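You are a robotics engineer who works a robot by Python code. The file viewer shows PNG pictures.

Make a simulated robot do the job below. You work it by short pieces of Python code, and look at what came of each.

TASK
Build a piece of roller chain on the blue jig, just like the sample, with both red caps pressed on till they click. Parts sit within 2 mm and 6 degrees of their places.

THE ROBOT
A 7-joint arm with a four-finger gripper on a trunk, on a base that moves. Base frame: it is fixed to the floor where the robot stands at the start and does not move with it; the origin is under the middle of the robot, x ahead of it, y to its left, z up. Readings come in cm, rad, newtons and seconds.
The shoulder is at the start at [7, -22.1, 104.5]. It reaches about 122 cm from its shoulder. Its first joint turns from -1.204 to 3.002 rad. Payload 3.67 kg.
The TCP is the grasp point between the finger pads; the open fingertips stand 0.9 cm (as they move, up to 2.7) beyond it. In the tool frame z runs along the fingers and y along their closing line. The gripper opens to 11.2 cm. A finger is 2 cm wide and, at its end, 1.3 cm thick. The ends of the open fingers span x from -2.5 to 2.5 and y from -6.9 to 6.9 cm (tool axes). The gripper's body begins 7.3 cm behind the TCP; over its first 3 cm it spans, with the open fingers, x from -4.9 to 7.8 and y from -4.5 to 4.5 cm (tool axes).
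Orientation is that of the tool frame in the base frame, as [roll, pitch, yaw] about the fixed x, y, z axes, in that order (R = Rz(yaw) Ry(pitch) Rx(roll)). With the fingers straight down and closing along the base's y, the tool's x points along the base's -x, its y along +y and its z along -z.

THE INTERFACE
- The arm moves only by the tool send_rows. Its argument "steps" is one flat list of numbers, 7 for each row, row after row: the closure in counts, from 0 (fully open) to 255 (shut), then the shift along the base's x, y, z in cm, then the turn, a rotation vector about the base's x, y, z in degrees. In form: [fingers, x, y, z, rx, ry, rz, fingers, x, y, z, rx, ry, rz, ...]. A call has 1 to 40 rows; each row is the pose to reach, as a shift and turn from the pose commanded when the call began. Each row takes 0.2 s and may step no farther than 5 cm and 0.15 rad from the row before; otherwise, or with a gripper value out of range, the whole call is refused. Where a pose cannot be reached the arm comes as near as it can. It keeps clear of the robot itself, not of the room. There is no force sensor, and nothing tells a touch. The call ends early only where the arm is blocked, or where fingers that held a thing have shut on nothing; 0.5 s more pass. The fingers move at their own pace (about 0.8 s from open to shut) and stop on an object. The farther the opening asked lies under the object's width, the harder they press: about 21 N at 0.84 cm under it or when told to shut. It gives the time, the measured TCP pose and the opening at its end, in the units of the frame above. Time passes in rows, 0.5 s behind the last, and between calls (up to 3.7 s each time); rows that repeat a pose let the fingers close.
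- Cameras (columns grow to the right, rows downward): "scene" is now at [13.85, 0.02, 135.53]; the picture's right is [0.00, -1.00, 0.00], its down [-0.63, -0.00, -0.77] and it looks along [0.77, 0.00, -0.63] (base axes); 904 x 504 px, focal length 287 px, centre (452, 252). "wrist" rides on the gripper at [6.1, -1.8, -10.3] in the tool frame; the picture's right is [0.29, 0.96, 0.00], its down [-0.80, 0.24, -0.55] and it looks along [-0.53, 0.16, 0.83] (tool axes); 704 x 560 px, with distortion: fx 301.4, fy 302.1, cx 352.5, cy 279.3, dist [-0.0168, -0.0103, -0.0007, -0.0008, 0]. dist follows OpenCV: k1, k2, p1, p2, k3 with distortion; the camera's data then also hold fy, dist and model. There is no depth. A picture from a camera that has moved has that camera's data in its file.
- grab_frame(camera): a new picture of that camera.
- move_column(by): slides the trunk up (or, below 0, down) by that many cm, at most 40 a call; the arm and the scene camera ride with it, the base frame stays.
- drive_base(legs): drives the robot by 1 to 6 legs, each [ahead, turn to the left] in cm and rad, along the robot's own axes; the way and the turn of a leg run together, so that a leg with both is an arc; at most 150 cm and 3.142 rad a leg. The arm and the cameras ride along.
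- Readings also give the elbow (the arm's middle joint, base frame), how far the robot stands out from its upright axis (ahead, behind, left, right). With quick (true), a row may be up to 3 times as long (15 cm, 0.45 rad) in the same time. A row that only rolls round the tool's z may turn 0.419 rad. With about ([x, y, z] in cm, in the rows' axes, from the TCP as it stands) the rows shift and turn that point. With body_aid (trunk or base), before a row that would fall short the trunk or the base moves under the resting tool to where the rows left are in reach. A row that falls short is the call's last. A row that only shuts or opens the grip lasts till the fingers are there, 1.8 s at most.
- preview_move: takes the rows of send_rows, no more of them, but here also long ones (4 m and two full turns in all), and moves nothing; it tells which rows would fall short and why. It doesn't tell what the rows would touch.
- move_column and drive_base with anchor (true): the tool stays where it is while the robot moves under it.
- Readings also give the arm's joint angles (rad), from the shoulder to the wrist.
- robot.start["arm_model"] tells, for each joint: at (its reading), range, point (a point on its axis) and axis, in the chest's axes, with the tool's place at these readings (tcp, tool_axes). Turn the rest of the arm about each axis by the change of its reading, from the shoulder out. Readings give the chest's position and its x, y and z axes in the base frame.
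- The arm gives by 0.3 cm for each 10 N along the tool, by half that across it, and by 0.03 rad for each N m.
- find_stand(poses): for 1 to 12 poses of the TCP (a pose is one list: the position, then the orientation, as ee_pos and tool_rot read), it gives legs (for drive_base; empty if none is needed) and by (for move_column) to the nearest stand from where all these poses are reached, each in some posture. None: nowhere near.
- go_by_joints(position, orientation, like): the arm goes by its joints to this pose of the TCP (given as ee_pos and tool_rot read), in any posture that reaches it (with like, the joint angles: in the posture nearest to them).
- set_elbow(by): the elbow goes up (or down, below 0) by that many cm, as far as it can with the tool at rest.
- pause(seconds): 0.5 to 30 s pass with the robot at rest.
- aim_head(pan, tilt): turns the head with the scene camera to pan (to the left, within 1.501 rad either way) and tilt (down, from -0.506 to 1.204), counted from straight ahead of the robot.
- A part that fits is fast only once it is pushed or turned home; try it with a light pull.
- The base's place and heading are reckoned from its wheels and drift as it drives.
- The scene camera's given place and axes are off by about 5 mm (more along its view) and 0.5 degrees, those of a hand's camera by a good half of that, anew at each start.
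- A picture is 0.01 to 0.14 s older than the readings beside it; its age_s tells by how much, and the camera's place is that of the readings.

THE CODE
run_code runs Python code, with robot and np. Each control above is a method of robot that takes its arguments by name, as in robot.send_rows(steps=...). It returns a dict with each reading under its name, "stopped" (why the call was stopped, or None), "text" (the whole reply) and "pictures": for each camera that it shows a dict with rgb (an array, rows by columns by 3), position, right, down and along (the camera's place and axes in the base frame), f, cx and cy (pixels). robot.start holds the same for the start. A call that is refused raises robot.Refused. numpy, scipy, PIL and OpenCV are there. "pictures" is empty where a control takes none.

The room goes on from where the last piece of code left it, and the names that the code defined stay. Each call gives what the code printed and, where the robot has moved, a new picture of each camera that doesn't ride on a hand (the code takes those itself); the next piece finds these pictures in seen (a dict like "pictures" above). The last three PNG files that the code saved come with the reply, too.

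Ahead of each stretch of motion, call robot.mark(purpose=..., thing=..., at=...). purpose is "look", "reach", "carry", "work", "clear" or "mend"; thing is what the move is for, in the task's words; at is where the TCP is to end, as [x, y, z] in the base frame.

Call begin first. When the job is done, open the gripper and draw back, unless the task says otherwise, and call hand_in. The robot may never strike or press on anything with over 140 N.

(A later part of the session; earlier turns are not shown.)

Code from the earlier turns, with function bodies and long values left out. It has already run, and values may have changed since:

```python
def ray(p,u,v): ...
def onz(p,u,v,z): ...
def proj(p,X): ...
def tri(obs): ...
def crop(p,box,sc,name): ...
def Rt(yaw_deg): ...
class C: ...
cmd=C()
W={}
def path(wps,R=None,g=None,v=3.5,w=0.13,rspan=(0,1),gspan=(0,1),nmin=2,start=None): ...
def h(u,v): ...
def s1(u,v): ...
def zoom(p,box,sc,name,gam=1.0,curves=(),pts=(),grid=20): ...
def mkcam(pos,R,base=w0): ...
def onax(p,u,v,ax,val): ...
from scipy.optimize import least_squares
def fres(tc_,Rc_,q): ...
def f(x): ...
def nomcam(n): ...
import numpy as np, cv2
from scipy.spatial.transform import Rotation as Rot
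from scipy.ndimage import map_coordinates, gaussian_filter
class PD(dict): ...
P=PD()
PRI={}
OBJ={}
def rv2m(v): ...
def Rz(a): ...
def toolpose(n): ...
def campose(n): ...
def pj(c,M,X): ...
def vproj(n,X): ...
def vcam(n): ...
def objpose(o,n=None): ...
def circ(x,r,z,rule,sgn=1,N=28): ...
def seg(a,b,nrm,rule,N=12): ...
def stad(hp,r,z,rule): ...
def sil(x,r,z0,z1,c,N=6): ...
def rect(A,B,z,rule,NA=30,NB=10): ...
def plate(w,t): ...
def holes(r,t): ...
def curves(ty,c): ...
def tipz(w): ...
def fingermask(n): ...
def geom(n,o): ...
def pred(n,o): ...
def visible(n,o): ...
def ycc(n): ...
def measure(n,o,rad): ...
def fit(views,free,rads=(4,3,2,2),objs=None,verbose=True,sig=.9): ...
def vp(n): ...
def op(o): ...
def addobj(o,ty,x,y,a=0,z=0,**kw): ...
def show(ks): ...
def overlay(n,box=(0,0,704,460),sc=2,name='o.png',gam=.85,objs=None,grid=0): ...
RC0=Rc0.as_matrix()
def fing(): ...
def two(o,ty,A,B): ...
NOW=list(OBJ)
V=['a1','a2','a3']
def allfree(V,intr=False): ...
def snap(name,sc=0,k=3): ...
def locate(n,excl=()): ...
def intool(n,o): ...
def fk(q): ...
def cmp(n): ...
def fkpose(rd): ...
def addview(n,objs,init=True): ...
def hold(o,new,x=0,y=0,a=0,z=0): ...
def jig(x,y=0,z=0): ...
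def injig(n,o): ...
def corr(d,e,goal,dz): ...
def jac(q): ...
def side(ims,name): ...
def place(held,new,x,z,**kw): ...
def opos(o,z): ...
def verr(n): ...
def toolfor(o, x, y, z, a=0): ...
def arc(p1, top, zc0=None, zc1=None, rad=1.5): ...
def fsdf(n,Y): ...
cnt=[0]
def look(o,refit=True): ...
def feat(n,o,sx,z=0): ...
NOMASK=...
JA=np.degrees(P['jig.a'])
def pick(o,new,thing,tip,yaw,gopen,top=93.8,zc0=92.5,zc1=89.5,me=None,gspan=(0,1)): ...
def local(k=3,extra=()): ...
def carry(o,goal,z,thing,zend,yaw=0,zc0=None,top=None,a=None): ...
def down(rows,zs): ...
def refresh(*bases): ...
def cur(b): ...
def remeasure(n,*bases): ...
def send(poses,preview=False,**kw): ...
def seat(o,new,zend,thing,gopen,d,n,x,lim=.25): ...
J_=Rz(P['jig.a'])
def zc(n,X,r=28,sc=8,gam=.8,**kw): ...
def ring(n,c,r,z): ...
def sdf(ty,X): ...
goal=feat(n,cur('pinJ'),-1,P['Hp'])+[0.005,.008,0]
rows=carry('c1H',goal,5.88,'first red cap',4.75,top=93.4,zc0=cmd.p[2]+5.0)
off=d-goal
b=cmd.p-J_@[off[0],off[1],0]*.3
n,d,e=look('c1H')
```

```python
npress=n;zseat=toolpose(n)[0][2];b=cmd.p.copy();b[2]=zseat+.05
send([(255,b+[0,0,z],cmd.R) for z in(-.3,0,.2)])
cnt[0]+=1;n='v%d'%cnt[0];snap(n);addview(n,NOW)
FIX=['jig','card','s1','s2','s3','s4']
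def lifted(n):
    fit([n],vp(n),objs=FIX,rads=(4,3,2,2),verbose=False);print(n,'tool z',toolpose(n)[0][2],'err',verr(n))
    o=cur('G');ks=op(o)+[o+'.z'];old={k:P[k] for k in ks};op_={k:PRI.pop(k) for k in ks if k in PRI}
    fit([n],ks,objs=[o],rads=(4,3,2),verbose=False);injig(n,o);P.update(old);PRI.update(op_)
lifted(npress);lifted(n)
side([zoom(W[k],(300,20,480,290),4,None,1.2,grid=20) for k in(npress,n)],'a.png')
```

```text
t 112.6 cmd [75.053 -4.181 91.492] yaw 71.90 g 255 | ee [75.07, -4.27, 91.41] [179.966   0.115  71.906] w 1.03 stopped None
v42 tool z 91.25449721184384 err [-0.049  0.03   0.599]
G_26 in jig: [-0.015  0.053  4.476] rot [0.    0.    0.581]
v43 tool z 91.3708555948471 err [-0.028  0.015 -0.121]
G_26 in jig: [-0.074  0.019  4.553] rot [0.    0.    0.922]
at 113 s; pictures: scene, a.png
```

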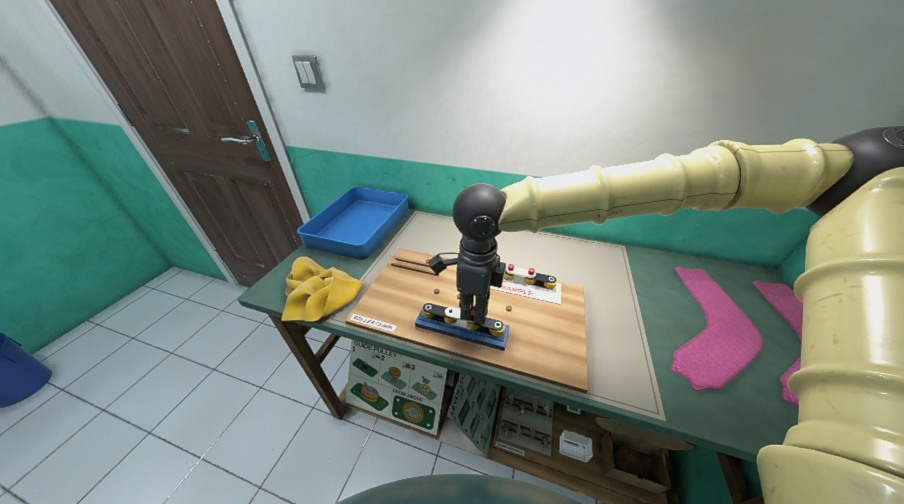

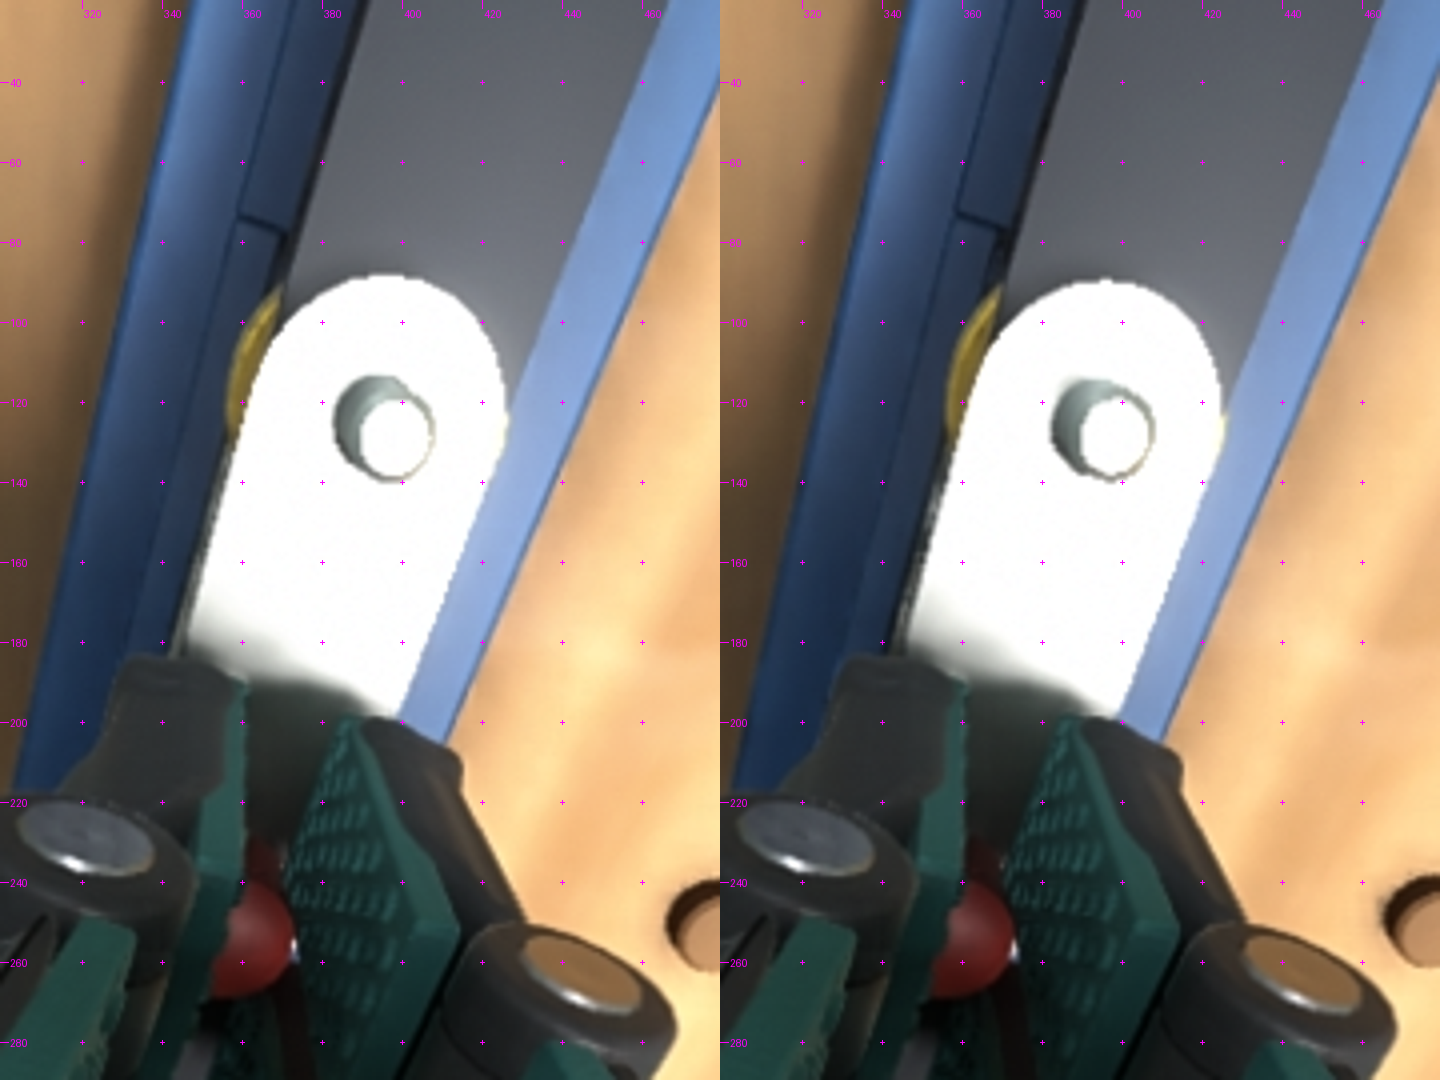

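```python
side([zoom(W[k],(320,220,380,345),9,None,.7,grid=10) for k in(npress,n)],'a.png')
for nm,X in dict(farbush=jig(-7.6,0,4.33),KRend=jig(-8.78,0,4.35),Gend=jig(-3.77,0,4.75),pinL=jig(2.5,0,5.63)).items(): print(nm,vproj(npress,X),vproj(n,X)-vproj(npress,X))
def shift(n0,n1,box):
    x0,y0,x1,y1=box;g=[cv2.cvtColor(W[k]['rgb'],cv2.COLOR_RGB2GRAY).astype(float) for k in(n0,n1)]
    yy,xx=np.mgrid[y0:y1,x0:x1];a=g[0][y0:y1,x0:x1]
    o=least_squares(lambda q:(map_coordinates(g[1],[yy+q[1],xx+q[0]],order=3)*q[2]+q[3]-a).ravel(),[0.1,0.1,1,0],diff_step=1e-3);return o.x[:2]
print('pinL',shift(npress,n,(388,117,411,143)))
```

```text
farbush [[329.725 315.036]] [[-0.114 -1.702]]
KRend [[324.719 330.07 ]] [[-0.078 -1.747]]
Gend [[348.654 262.768]] [[-0.286 -1.562]]
pinL [[397.825 129.466]] [[-0.836 -0.967]]
pinL [-0.182 -0.219]
at 113 s; pictures: a.png
```

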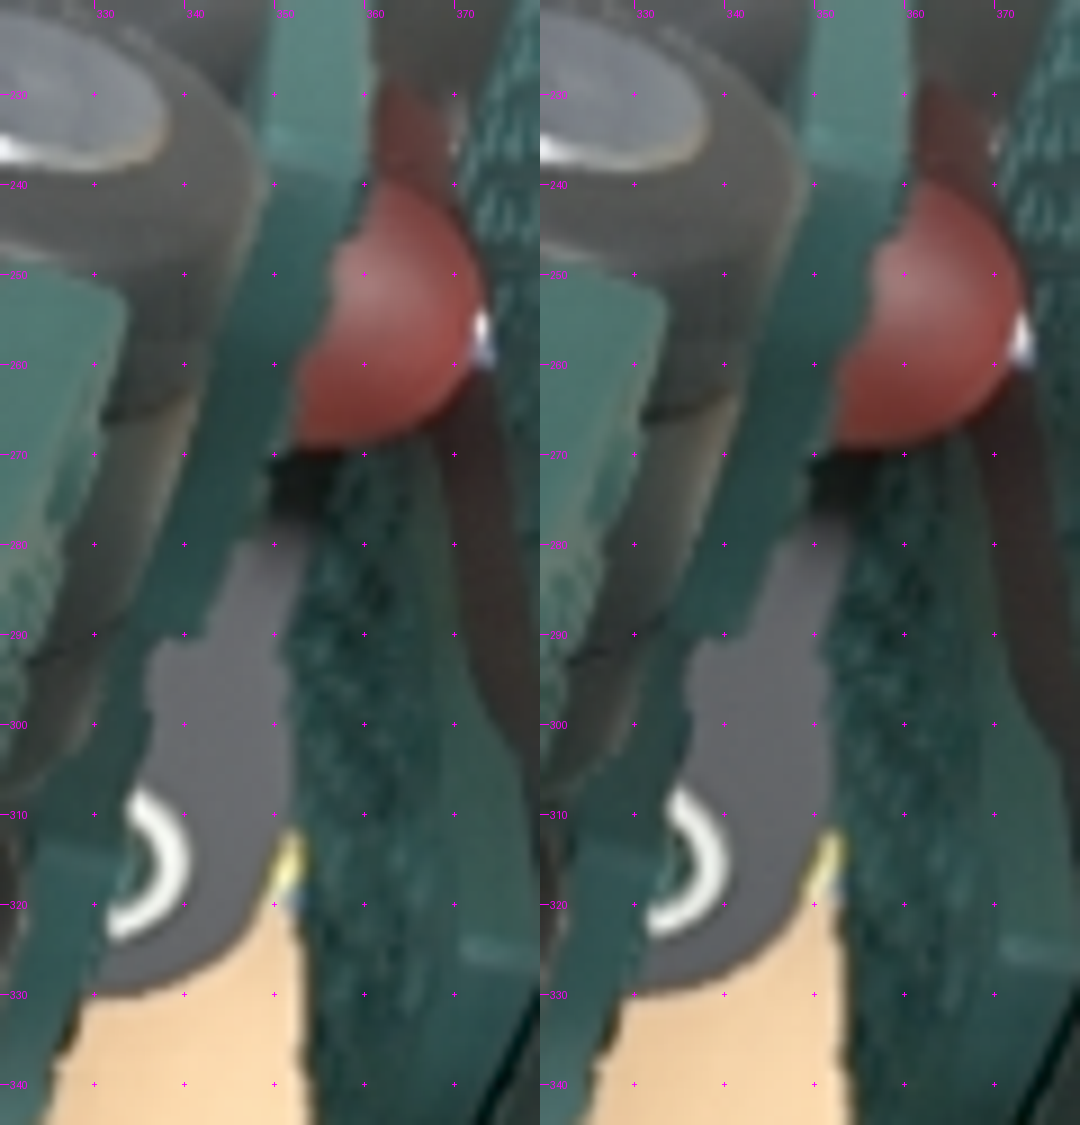

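```python
send([(255,cmd.p+[0,0,-.24],cmd.R)])
robot.mark(purpose='clear',thing='first red cap',at=list(cmd.p+[0,0,2]))
send([(195,cmd.p,cmd.R)])
place('c1H','C1',-2.55,4.76,more=['C1.z']);PRI['C1.z']=(4.76,.2)
n=look(None);NOMASK|={(n,'C1'),(n,cur('G')),(n,'KR')};fit([n],op('C1')+['C1.z'],objs=['C1']);injig(n,'C1');remeasure(n,'pinJ','G','KR','KL');overlay(n)
# rail height beside the second cap
side([zoom(W['v12'],(600,20,650,60),12,None,.8,grid=10),zoom(W['v31'],(572,295,612,335),12,None,.8,grid=10),zoom(W['v32'],(645,175,685,215),12,None,.8,grid=10)],'a.png')
```

```text
t 113.0 cmd [75.053 -4.181 91.252] yaw 71.90 g 255 | ee [75.2, -4.24, 91.26] [179.966   0.     71.906] w 1.03 stopped None
t 113.6 cmd [75.053 -4.181 91.252] yaw 71.90 g 195 | ee [75.04, -4.19, 91.19] [179.966   0.     71.906] w 2.69 stopped None
v44 err [-0.004  0.103 -0.003] [ 0.059 -0.138 -0.05 ]
edges 62 median |r| 0.16 inliers 0.94
C1 in jig: [-2.54   0.     4.837] rot [0. 0. 0.]
edges 331 median |r| 0.22 inliers 0.95
pinJ_27 in jig: [-0.014 -0.022  1.594] rot [ 0.     0.    -0.149]
G_28 in jig: [0.    0.014 4.333] rot [0.    0.    0.325]
KR_29 in jig: [-5.084  0.044  3.963] rot [0.    0.    0.149]
KL_30 in jig: [ 5.049 -0.014  3.986] rot [ 0.     0.    -0.454]
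at 114 s; pictures: scene, o.png, a.png
```

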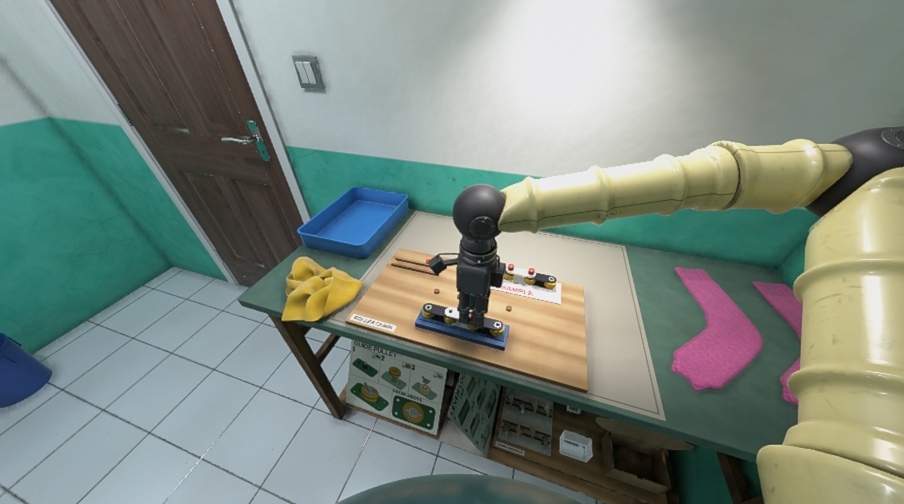

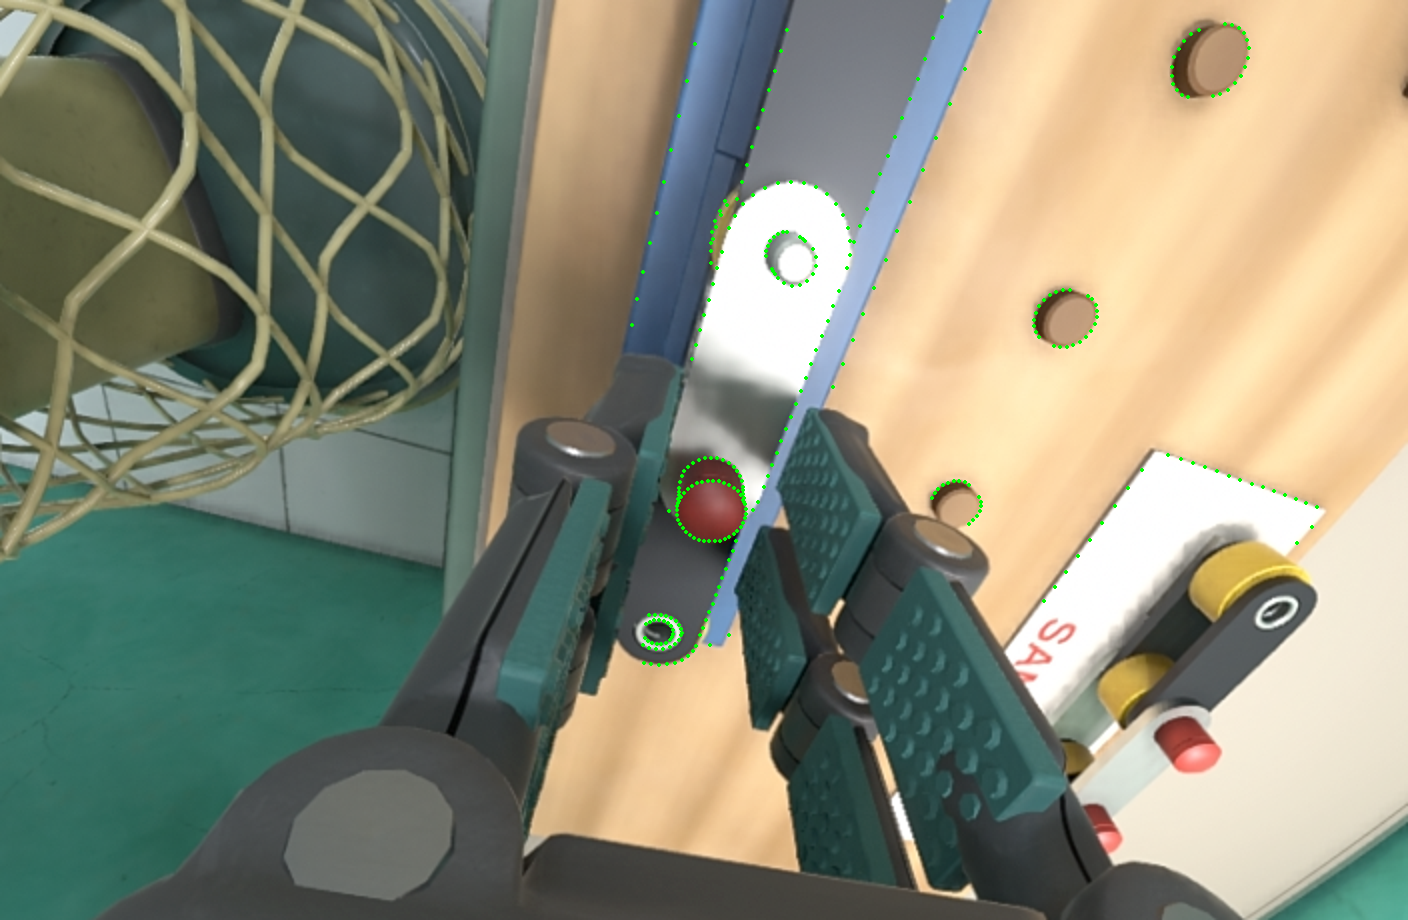

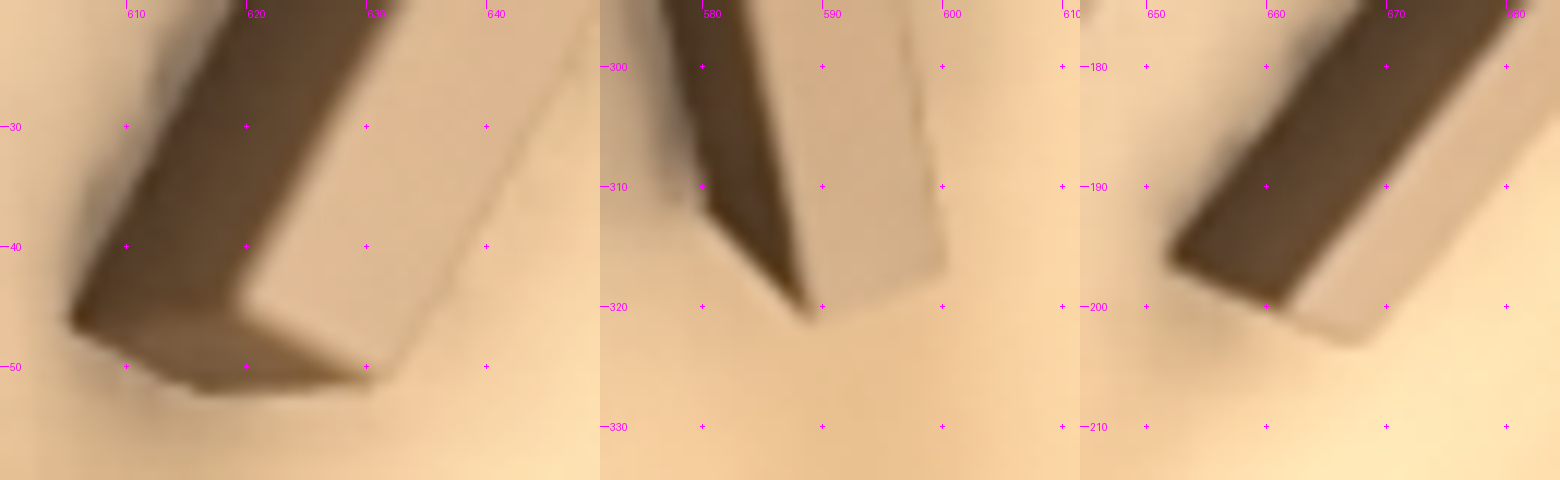

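```python
for k,bq,tq in(('v12',(604.7,46.8),(619,45.5)),('v31',(580,312),(589.3,321.7)),('v32',(651.3,196.3),(661,200.8))):
    c=vcam(k);B=onz(c,*bq,P['z0']);o=least_squares(lambda z:proj(c,B+[0,0,z[0]])[0]-tq,[.6]);print(k,B,o.x,o.fun)
for k,q in(('v12',(631.5,51.5)),('v31',(600.7,317.3)),('v31',(586.3,230)),('v31',(590.5,256))):
    X=onz(vcam(k),*q,P['z0']+.72);print(k,J_.T@(X-opos('c2',0)))
# fingertip length with the cap held
TCc=mkcam([P['he.x'],P['he.y'],P['he.z']],Rot.from_matrix(rv2m([P['he.rx'],P['he.ry'],P['he.rz']])@RC0))
print(onax(TCc,310+603/8-.5,190+72/8-.5,0,2.468),onax(TCc,310+412/8-.5,190+8/8-.5,0,2.468))
```

```text
v12 [94.805  3.105 83.337] [0.731] [-0.009 -0.1  ]
v31 [94.762  3.124 83.337] [0.791] [-0.055  0.052]
v32 [94.829  3.094 83.337] [0.716] [ 0.103 -0.236]
v12 [-4.312  0.719  0.72 ]
v31 [-4.407  0.713  0.72 ]
v31 [1.265 0.707 0.72 ]
v31 [-0.197  0.718  0.72 ]
[2.468 0.497 2.536] [ 2.468 -0.527  2.641]
at 114 s; pictures: none, as the robot has not moved
```

```python
ME=np.array([-.045,.035,-.03]);OBJ['c2']['ty']='cap'
n=pick('c2','c2H','second red cap',3.40-2.69,JA,212,top=93.6,zc0=92.6,zc1=88.6,gspan=(.25,.7))
overlay(n);overlay(n,(310,190,410,310),8,'a.png',.7)
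```

```text
t 117.4 cmd [97.401  6.789 86.767] yaw 71.90 g 255 | ee [97.47, 6.78, 86.93] [179.851   0.057  71.62 ] w 1.03 stopped None
v45 err [-0.066  0.044  0.176] [-0.083 -0.16  -0.328]
edges 4 median |r| 0.06 inliers 1.00
c2H.x=-0.065(0.042)  c2H.y=-0.020(0.052)  c2H.z=-3.606(0.000)
c2 in tool (x,-y,up): [-0.    -0.012 -3.606] rot [  0.083   0.16  -71.574]
at 117 s; pictures: scene, o.png, a.png
```

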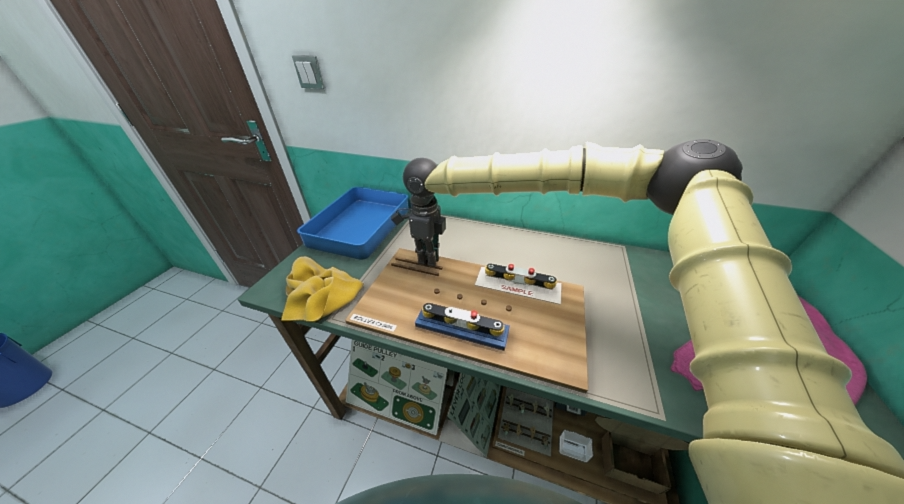

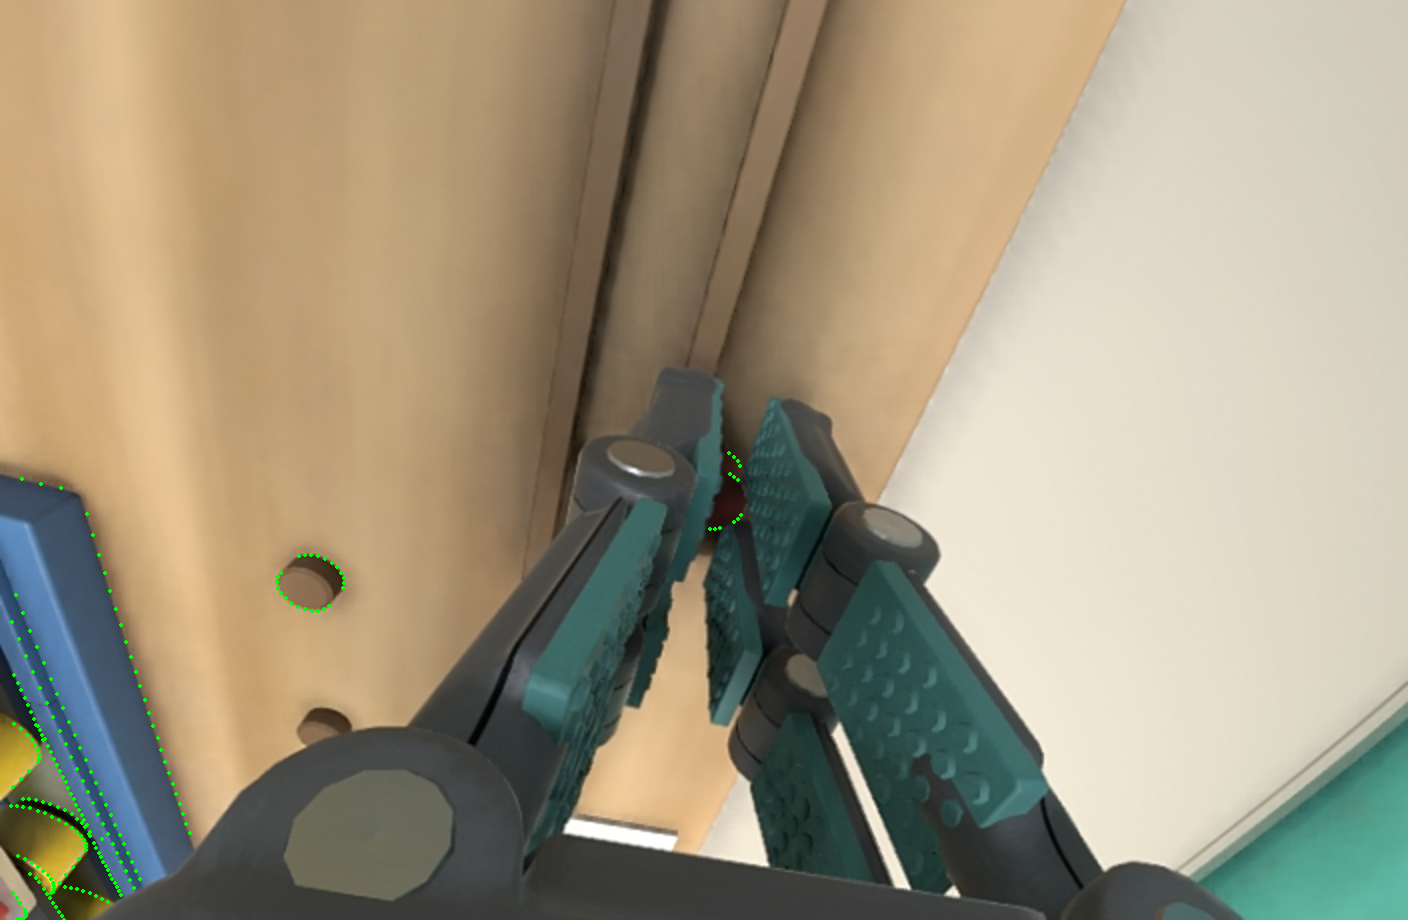

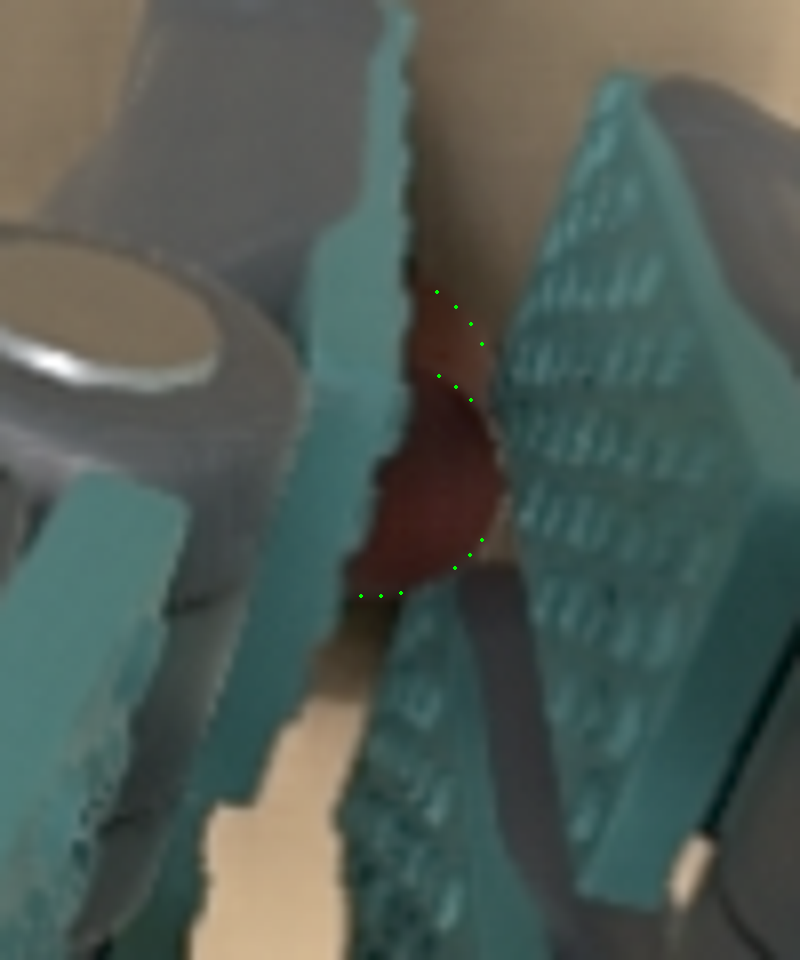

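```python
P['c2H.x']=-.025;P['c2H.y']=-.005;P['c2H.z']=-3.55;PRI['c2H.y']=(0,.015)
goal=feat('v44',cur('pinJ'),1,P['Hp']);print(goal)
ME=np.array([-.035,.025,-.05])
rows=carry('c2H',goal,5.92,'second red cap',4.8,top=94.2,zc0=cmd.p[2]+2.5)
send(rows);n,d,e=look('c2H');print(d-goal);overlay(n);overlay(n,(310,190,410,310),8,'a.png',.7)
```

```text
[ 2.522 -0.029  5.629]
t 120.9 cmd [76.674  0.644 92.857] yaw 71.90 g 255 | ee [76.67, 0.49, 92.84] [179.737   0.057  71.62 ] w 1.03 stopped None
v46 err [ 0.041 -0.011 -0.065] [ 0.016 -0.295 -0.324]
  in grip now [-0.028 -0.004] was [-0.025 -0.005]
c2H in jig: [ 2.518 -0.129  5.905] rot [-0.275 -0.107 -0.323]
[-0.004 -0.101  0.276]
at 121 s; pictures: scene, o.png, a.png
```

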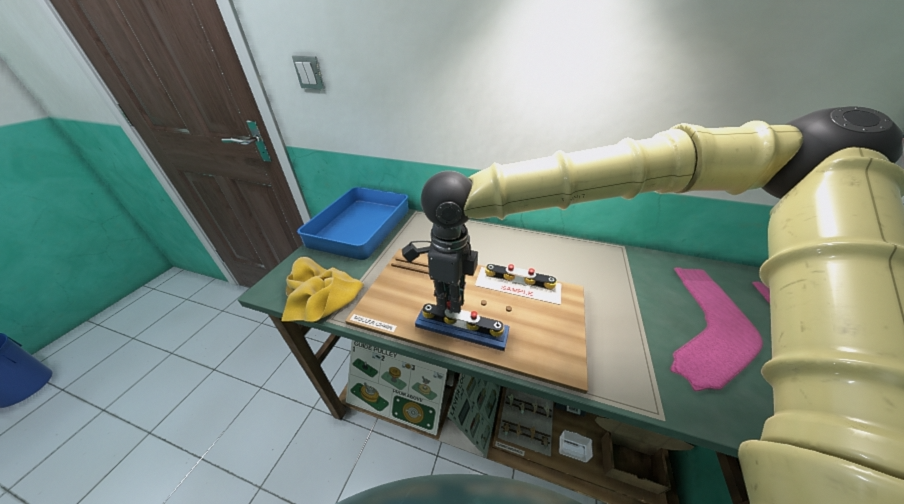

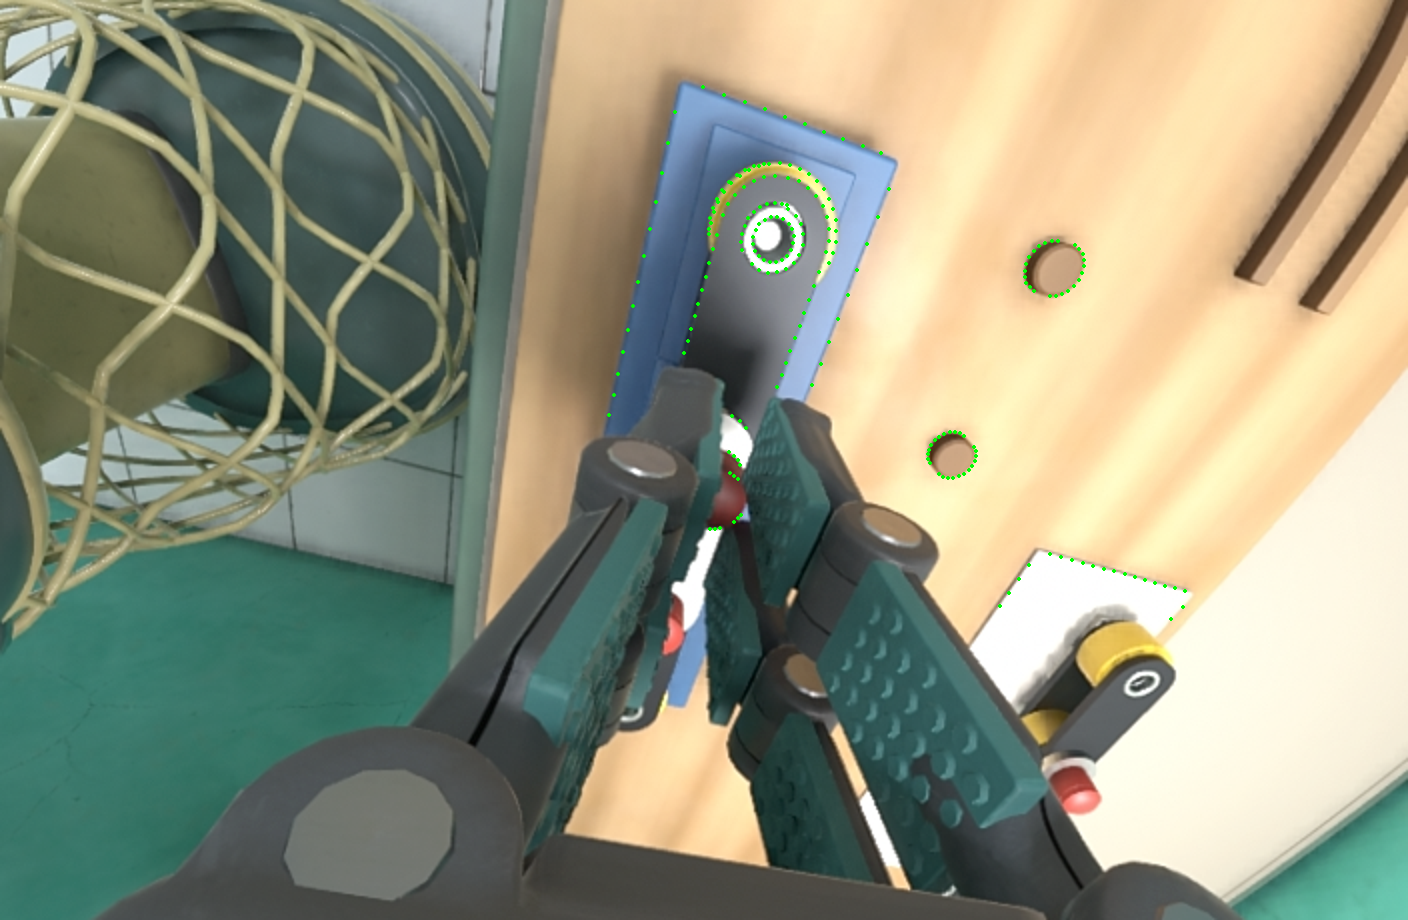

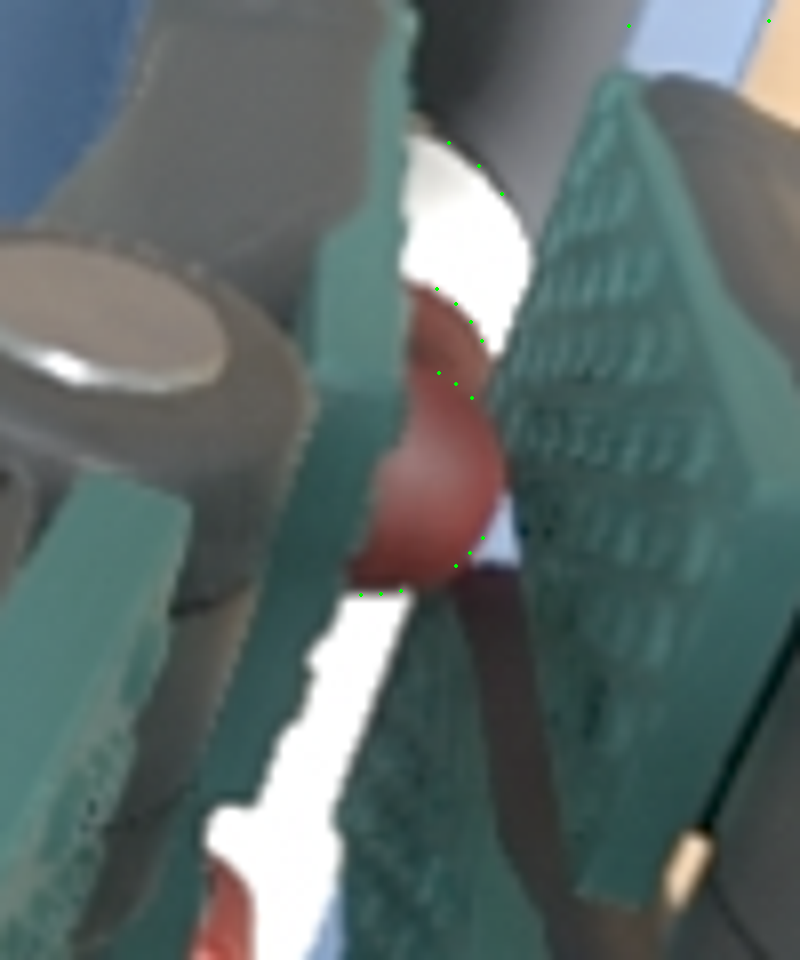

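```python
off=d-goal;b=cmd.p-J_@[off[0],off[1],0]*.55
send([(255,b+[0,0,-z],cmd.R) for z in(.2,.42,.62)]);n,d,e=look('c2H');print(d-goal);V.remove(n)
overlay(n,(310,190,410,310),8,'a.png',.7)
```

```text
t 121.9 cmd [76.623  0.664 92.237] yaw 71.90 g 255 | ee [76.67, 0.48, 92.3] [179.737  -0.115  71.677] w 1.03 stopped None
v47 err [ 0.018 -0.017 -0.008] [ 0.003 -0.16  -0.273]
  in grip now [-0.016 -0.002] was [-0.025 -0.005]
c2H in jig: [ 2.504 -0.046  5.342] rot [-0.151 -0.053 -0.273]
[-0.018 -0.017 -0.287]
at 122 s; pictures: scene, a.png
```

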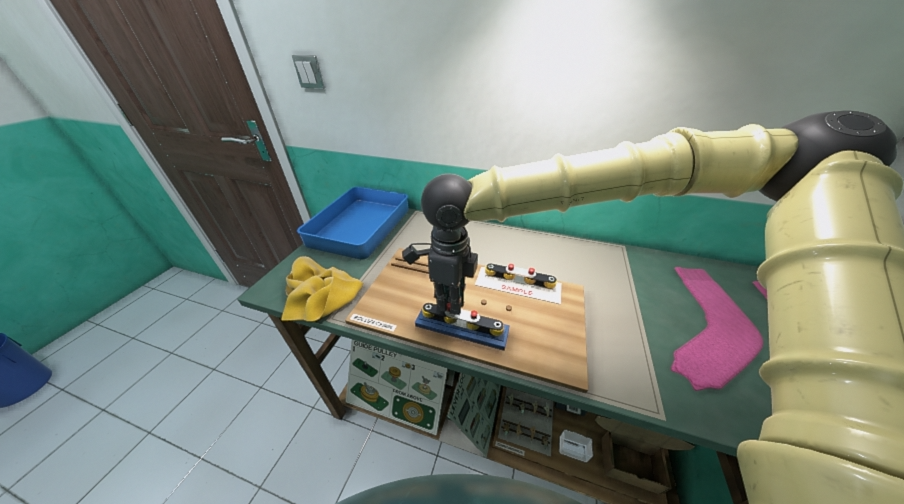

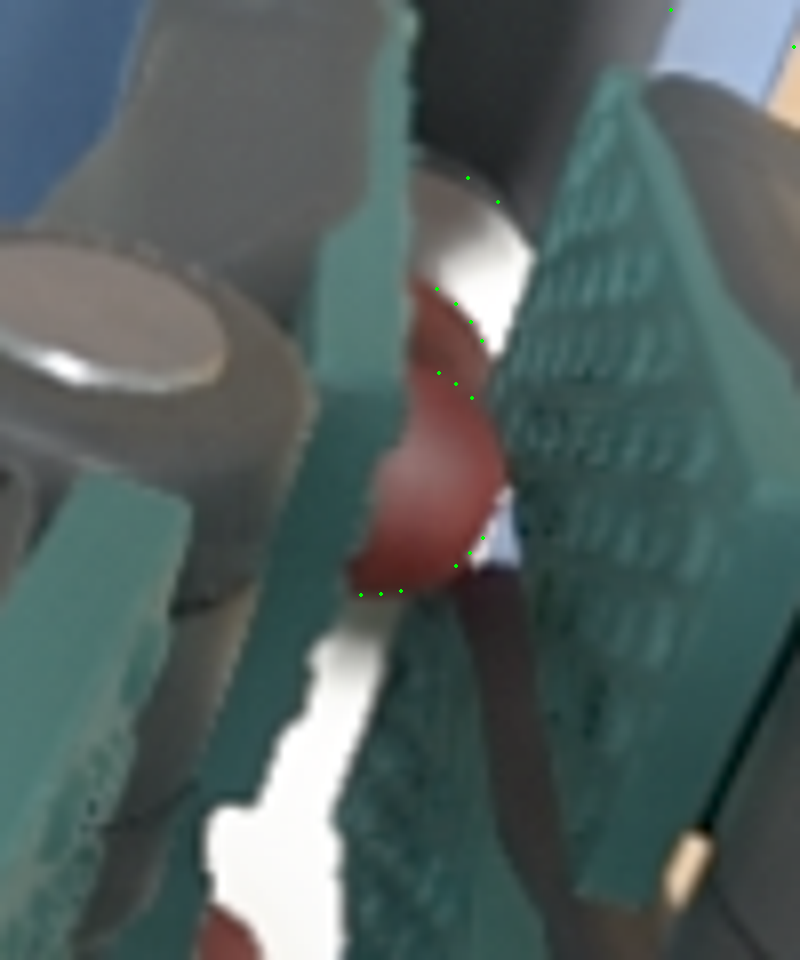

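```python
robot.mark(purpose='work',thing='second red cap',at=list(toolfor('c2H',goal[0],goal[1],4.79)[0]))
off=d-goal;b=cmd.p-J_@[off[0],off[1],0]*.3
send([(255,b+[0,0,-z],cmd.R) for z in(.25,.5,.75,.98,1.18)]);n,d,e=look('c2H');V.remove(n)
print('give',verr(n)[2]+.05)
overlay(n,(310,190,410,310),8,'a.png',.7)
```

```text
t 123.0 cmd [76.619  0.67  91.057] yaw 71.90 g 255 | ee [76.55, 0.48, 91.58] [179.737  -0.229  71.677] w 1.03 stopped None
v48 err [-0.017 -0.015  0.582] [ 0.01  -0.332 -0.257]
  in grip now [-0.014 -0.006] was [-0.025 -0.005]
c2H in jig: [ 2.503 -0.017  4.752] rot [-0.312 -0.113 -0.256]
give 0.6320054093129687
at 123 s; pictures: scene, a.png
```

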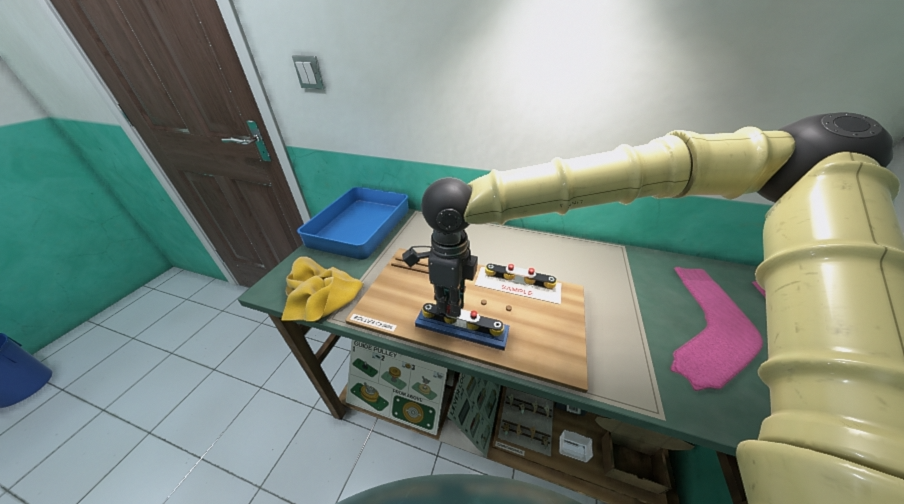

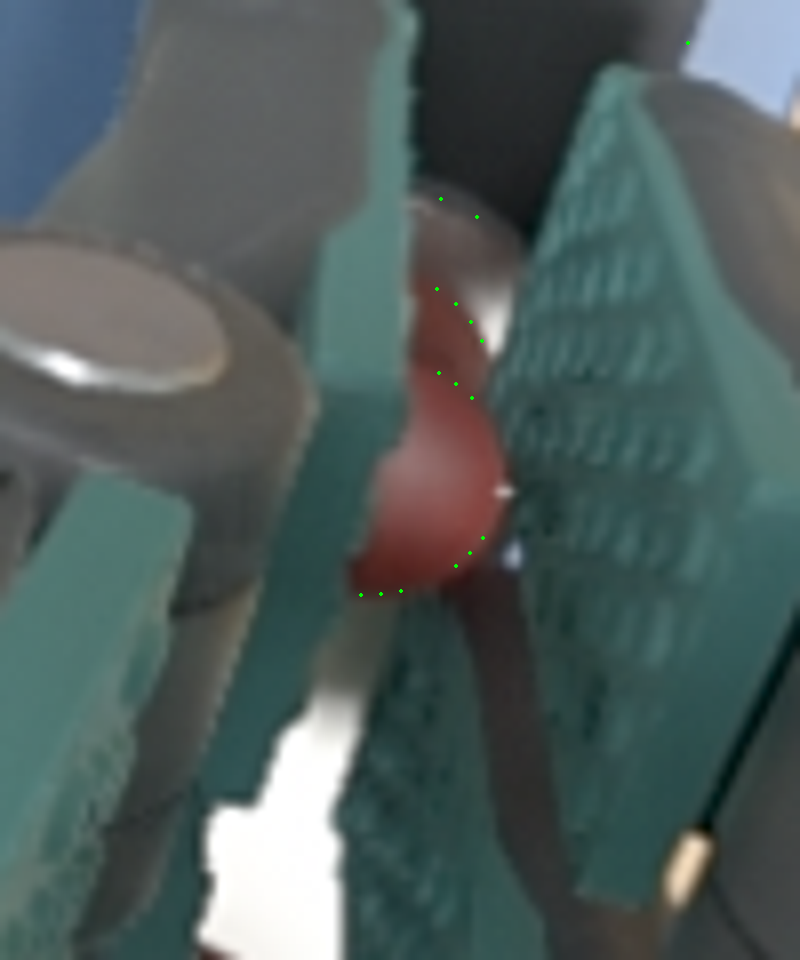

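```python
npress=n;zseat=toolpose(n)[0][2];b=cmd.p.copy();b[2]=zseat+.05
send([(255,b+[0,0,z],cmd.R) for z in(-.3,0,.22)])
cnt[0]+=1;n='v%d'%cnt[0];snap(n);addview(n,NOW)
for k in(npress,n): fit([k],vp(k),objs=FIX,rads=(4,3,2,2),verbose=False);print(k,'tool z',toolpose(k)[0][2],'err',verr(k))
for nm,X in dict(cap1=jig(-2.54,0,6.0),bushL=jig(7.58,0,4.33)).items(): print(nm,vproj(npress,X),'would shift if left behind',vproj(n,X)-vproj(npress,X))
u=vproj(npress,jig(7.58,0,4.33))[0].astype(int);print('bushL shift',shift(npress,n,(u[0]-22,u[1]-22,u[0]+22,u[1]+22)))
side([zoom(W[k],(320,200,380,355),8,None,.7,grid=10) for k in(npress,n)],'a.png')
```

```text
t 123.8 cmd [76.619  0.67  91.909] yaw 71.90 g 255 | ee [76.55, 0.53, 91.61] [179.851   0.     71.677] w 1.03 stopped None
v48 tool z 91.62780323351681 err [0.    0.001 0.571]
v49 tool z 91.74413562449874 err [-0.027  0.057 -0.165]
cap1 [[327.814 330.952]] would shift if left behind [[ 0.812 -0.902]]
bushL [[390.714 123.292]] would shift if left behind [[0.857 1.174]]
bushL shift [-0.021 -0.099]
at 124 s; pictures: scene, a.png
```

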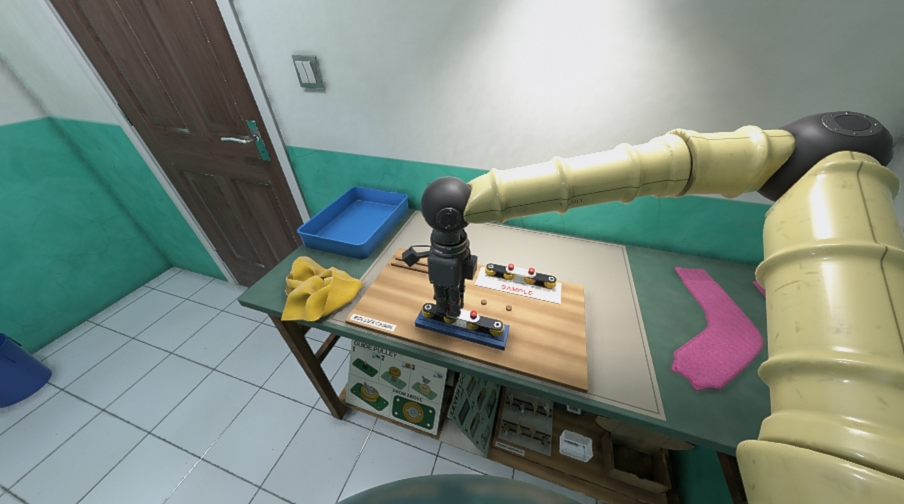

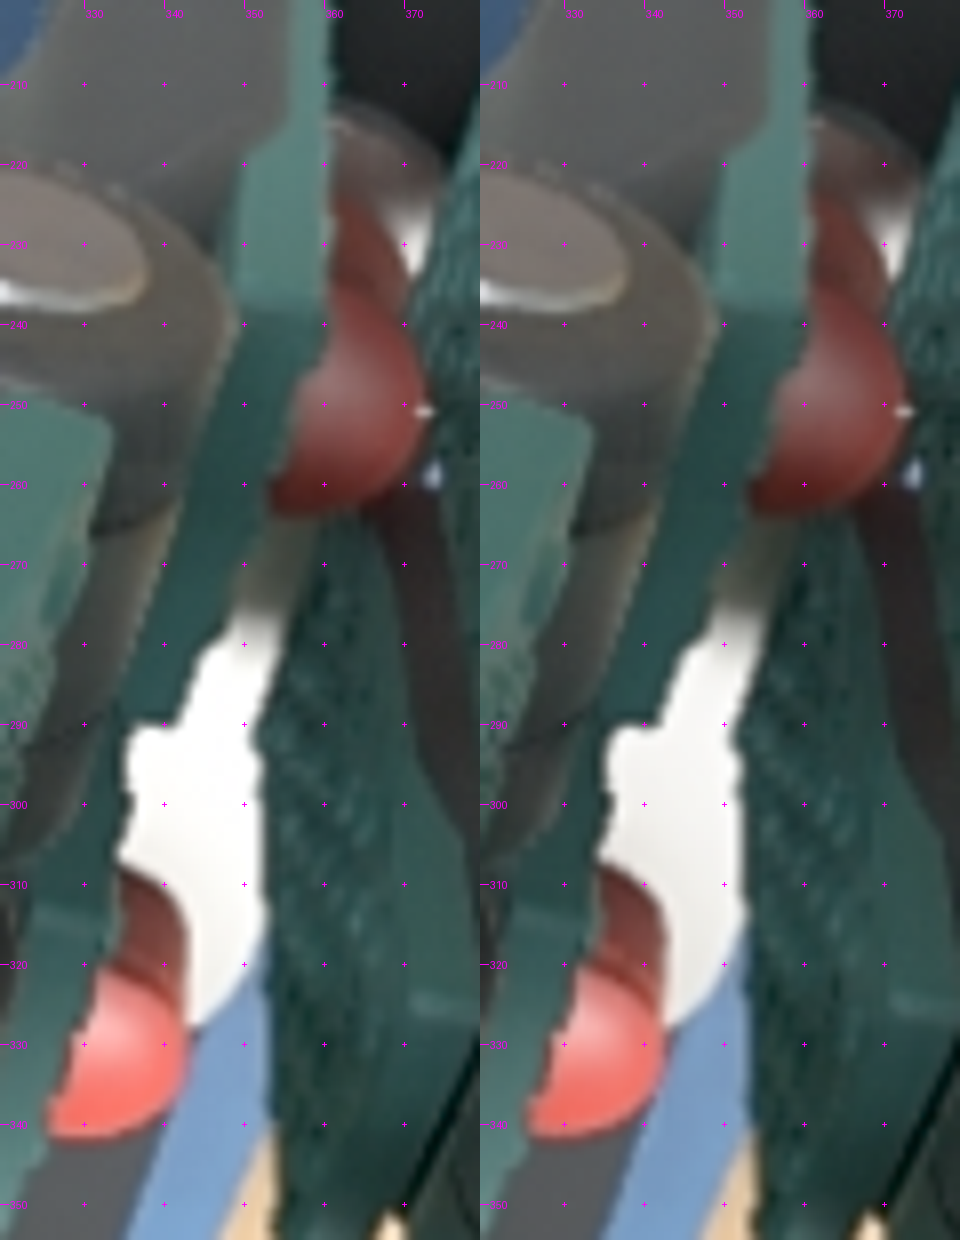

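```python
send([(255,cmd.p+[0,0,-.28],cmd.R)])
end=jig(-4,7.5,13.5)
robot.mark(purpose='clear',thing='roller chain on the jig',at=list(end+[-2,1,10]))
send([(195,cmd.p,cmd.R)])
place('c2H','C2',2.52,4.8,more=['C2.z']);PRI['C2.z']=(4.8,.2)
fin=refresh('pinJ','bL','bR','R1','R2','R3','R4','KL','KR','G','C1','C2')
na=look(None);NOMASK|={(na,o_) for o_ in fin}
b=cmd.p.copy()
send(path([b+[0,0,1],b+[0,0,2],b*.6+end*.4+[0,0,1.5],end],Rt(JA),170,v=3,gspan=(.3,1)))
nb=look(None)
crop(W[nb],(0,0,704,460),2,'o.png');crop(W[na],(0,0,704,460),2,'a.png')
```

```text
t 124.3 cmd [76.619  0.67  91.629] yaw 71.90 g 255 | ee [76.57, 0.67, 91.84] [179.737   0.115  71.677] w 1.03 stopped None
t 124.9 cmd [76.619  0.67  91.629] yaw 71.90 g 195 | ee [76.59, 0.77, 91.68] [179.851   0.115  71.677] w 2.66 stopped None
v50 err [-0.035  0.158 -0.031] [-0.057 -0.178 -0.273]
t 126.7 cmd [67.454 -3.216 96.837] yaw 71.90 g 170 | ee [67.39, -3.47, 96.95] [179.966  -0.286  71.62 ] w 3.62 stopped None
v51 err [-0.075 -0.11  -0.014] [ 0.201 -0.265 -0.26 ]
at 127 s; pictures: scene, o.png, a.png
```

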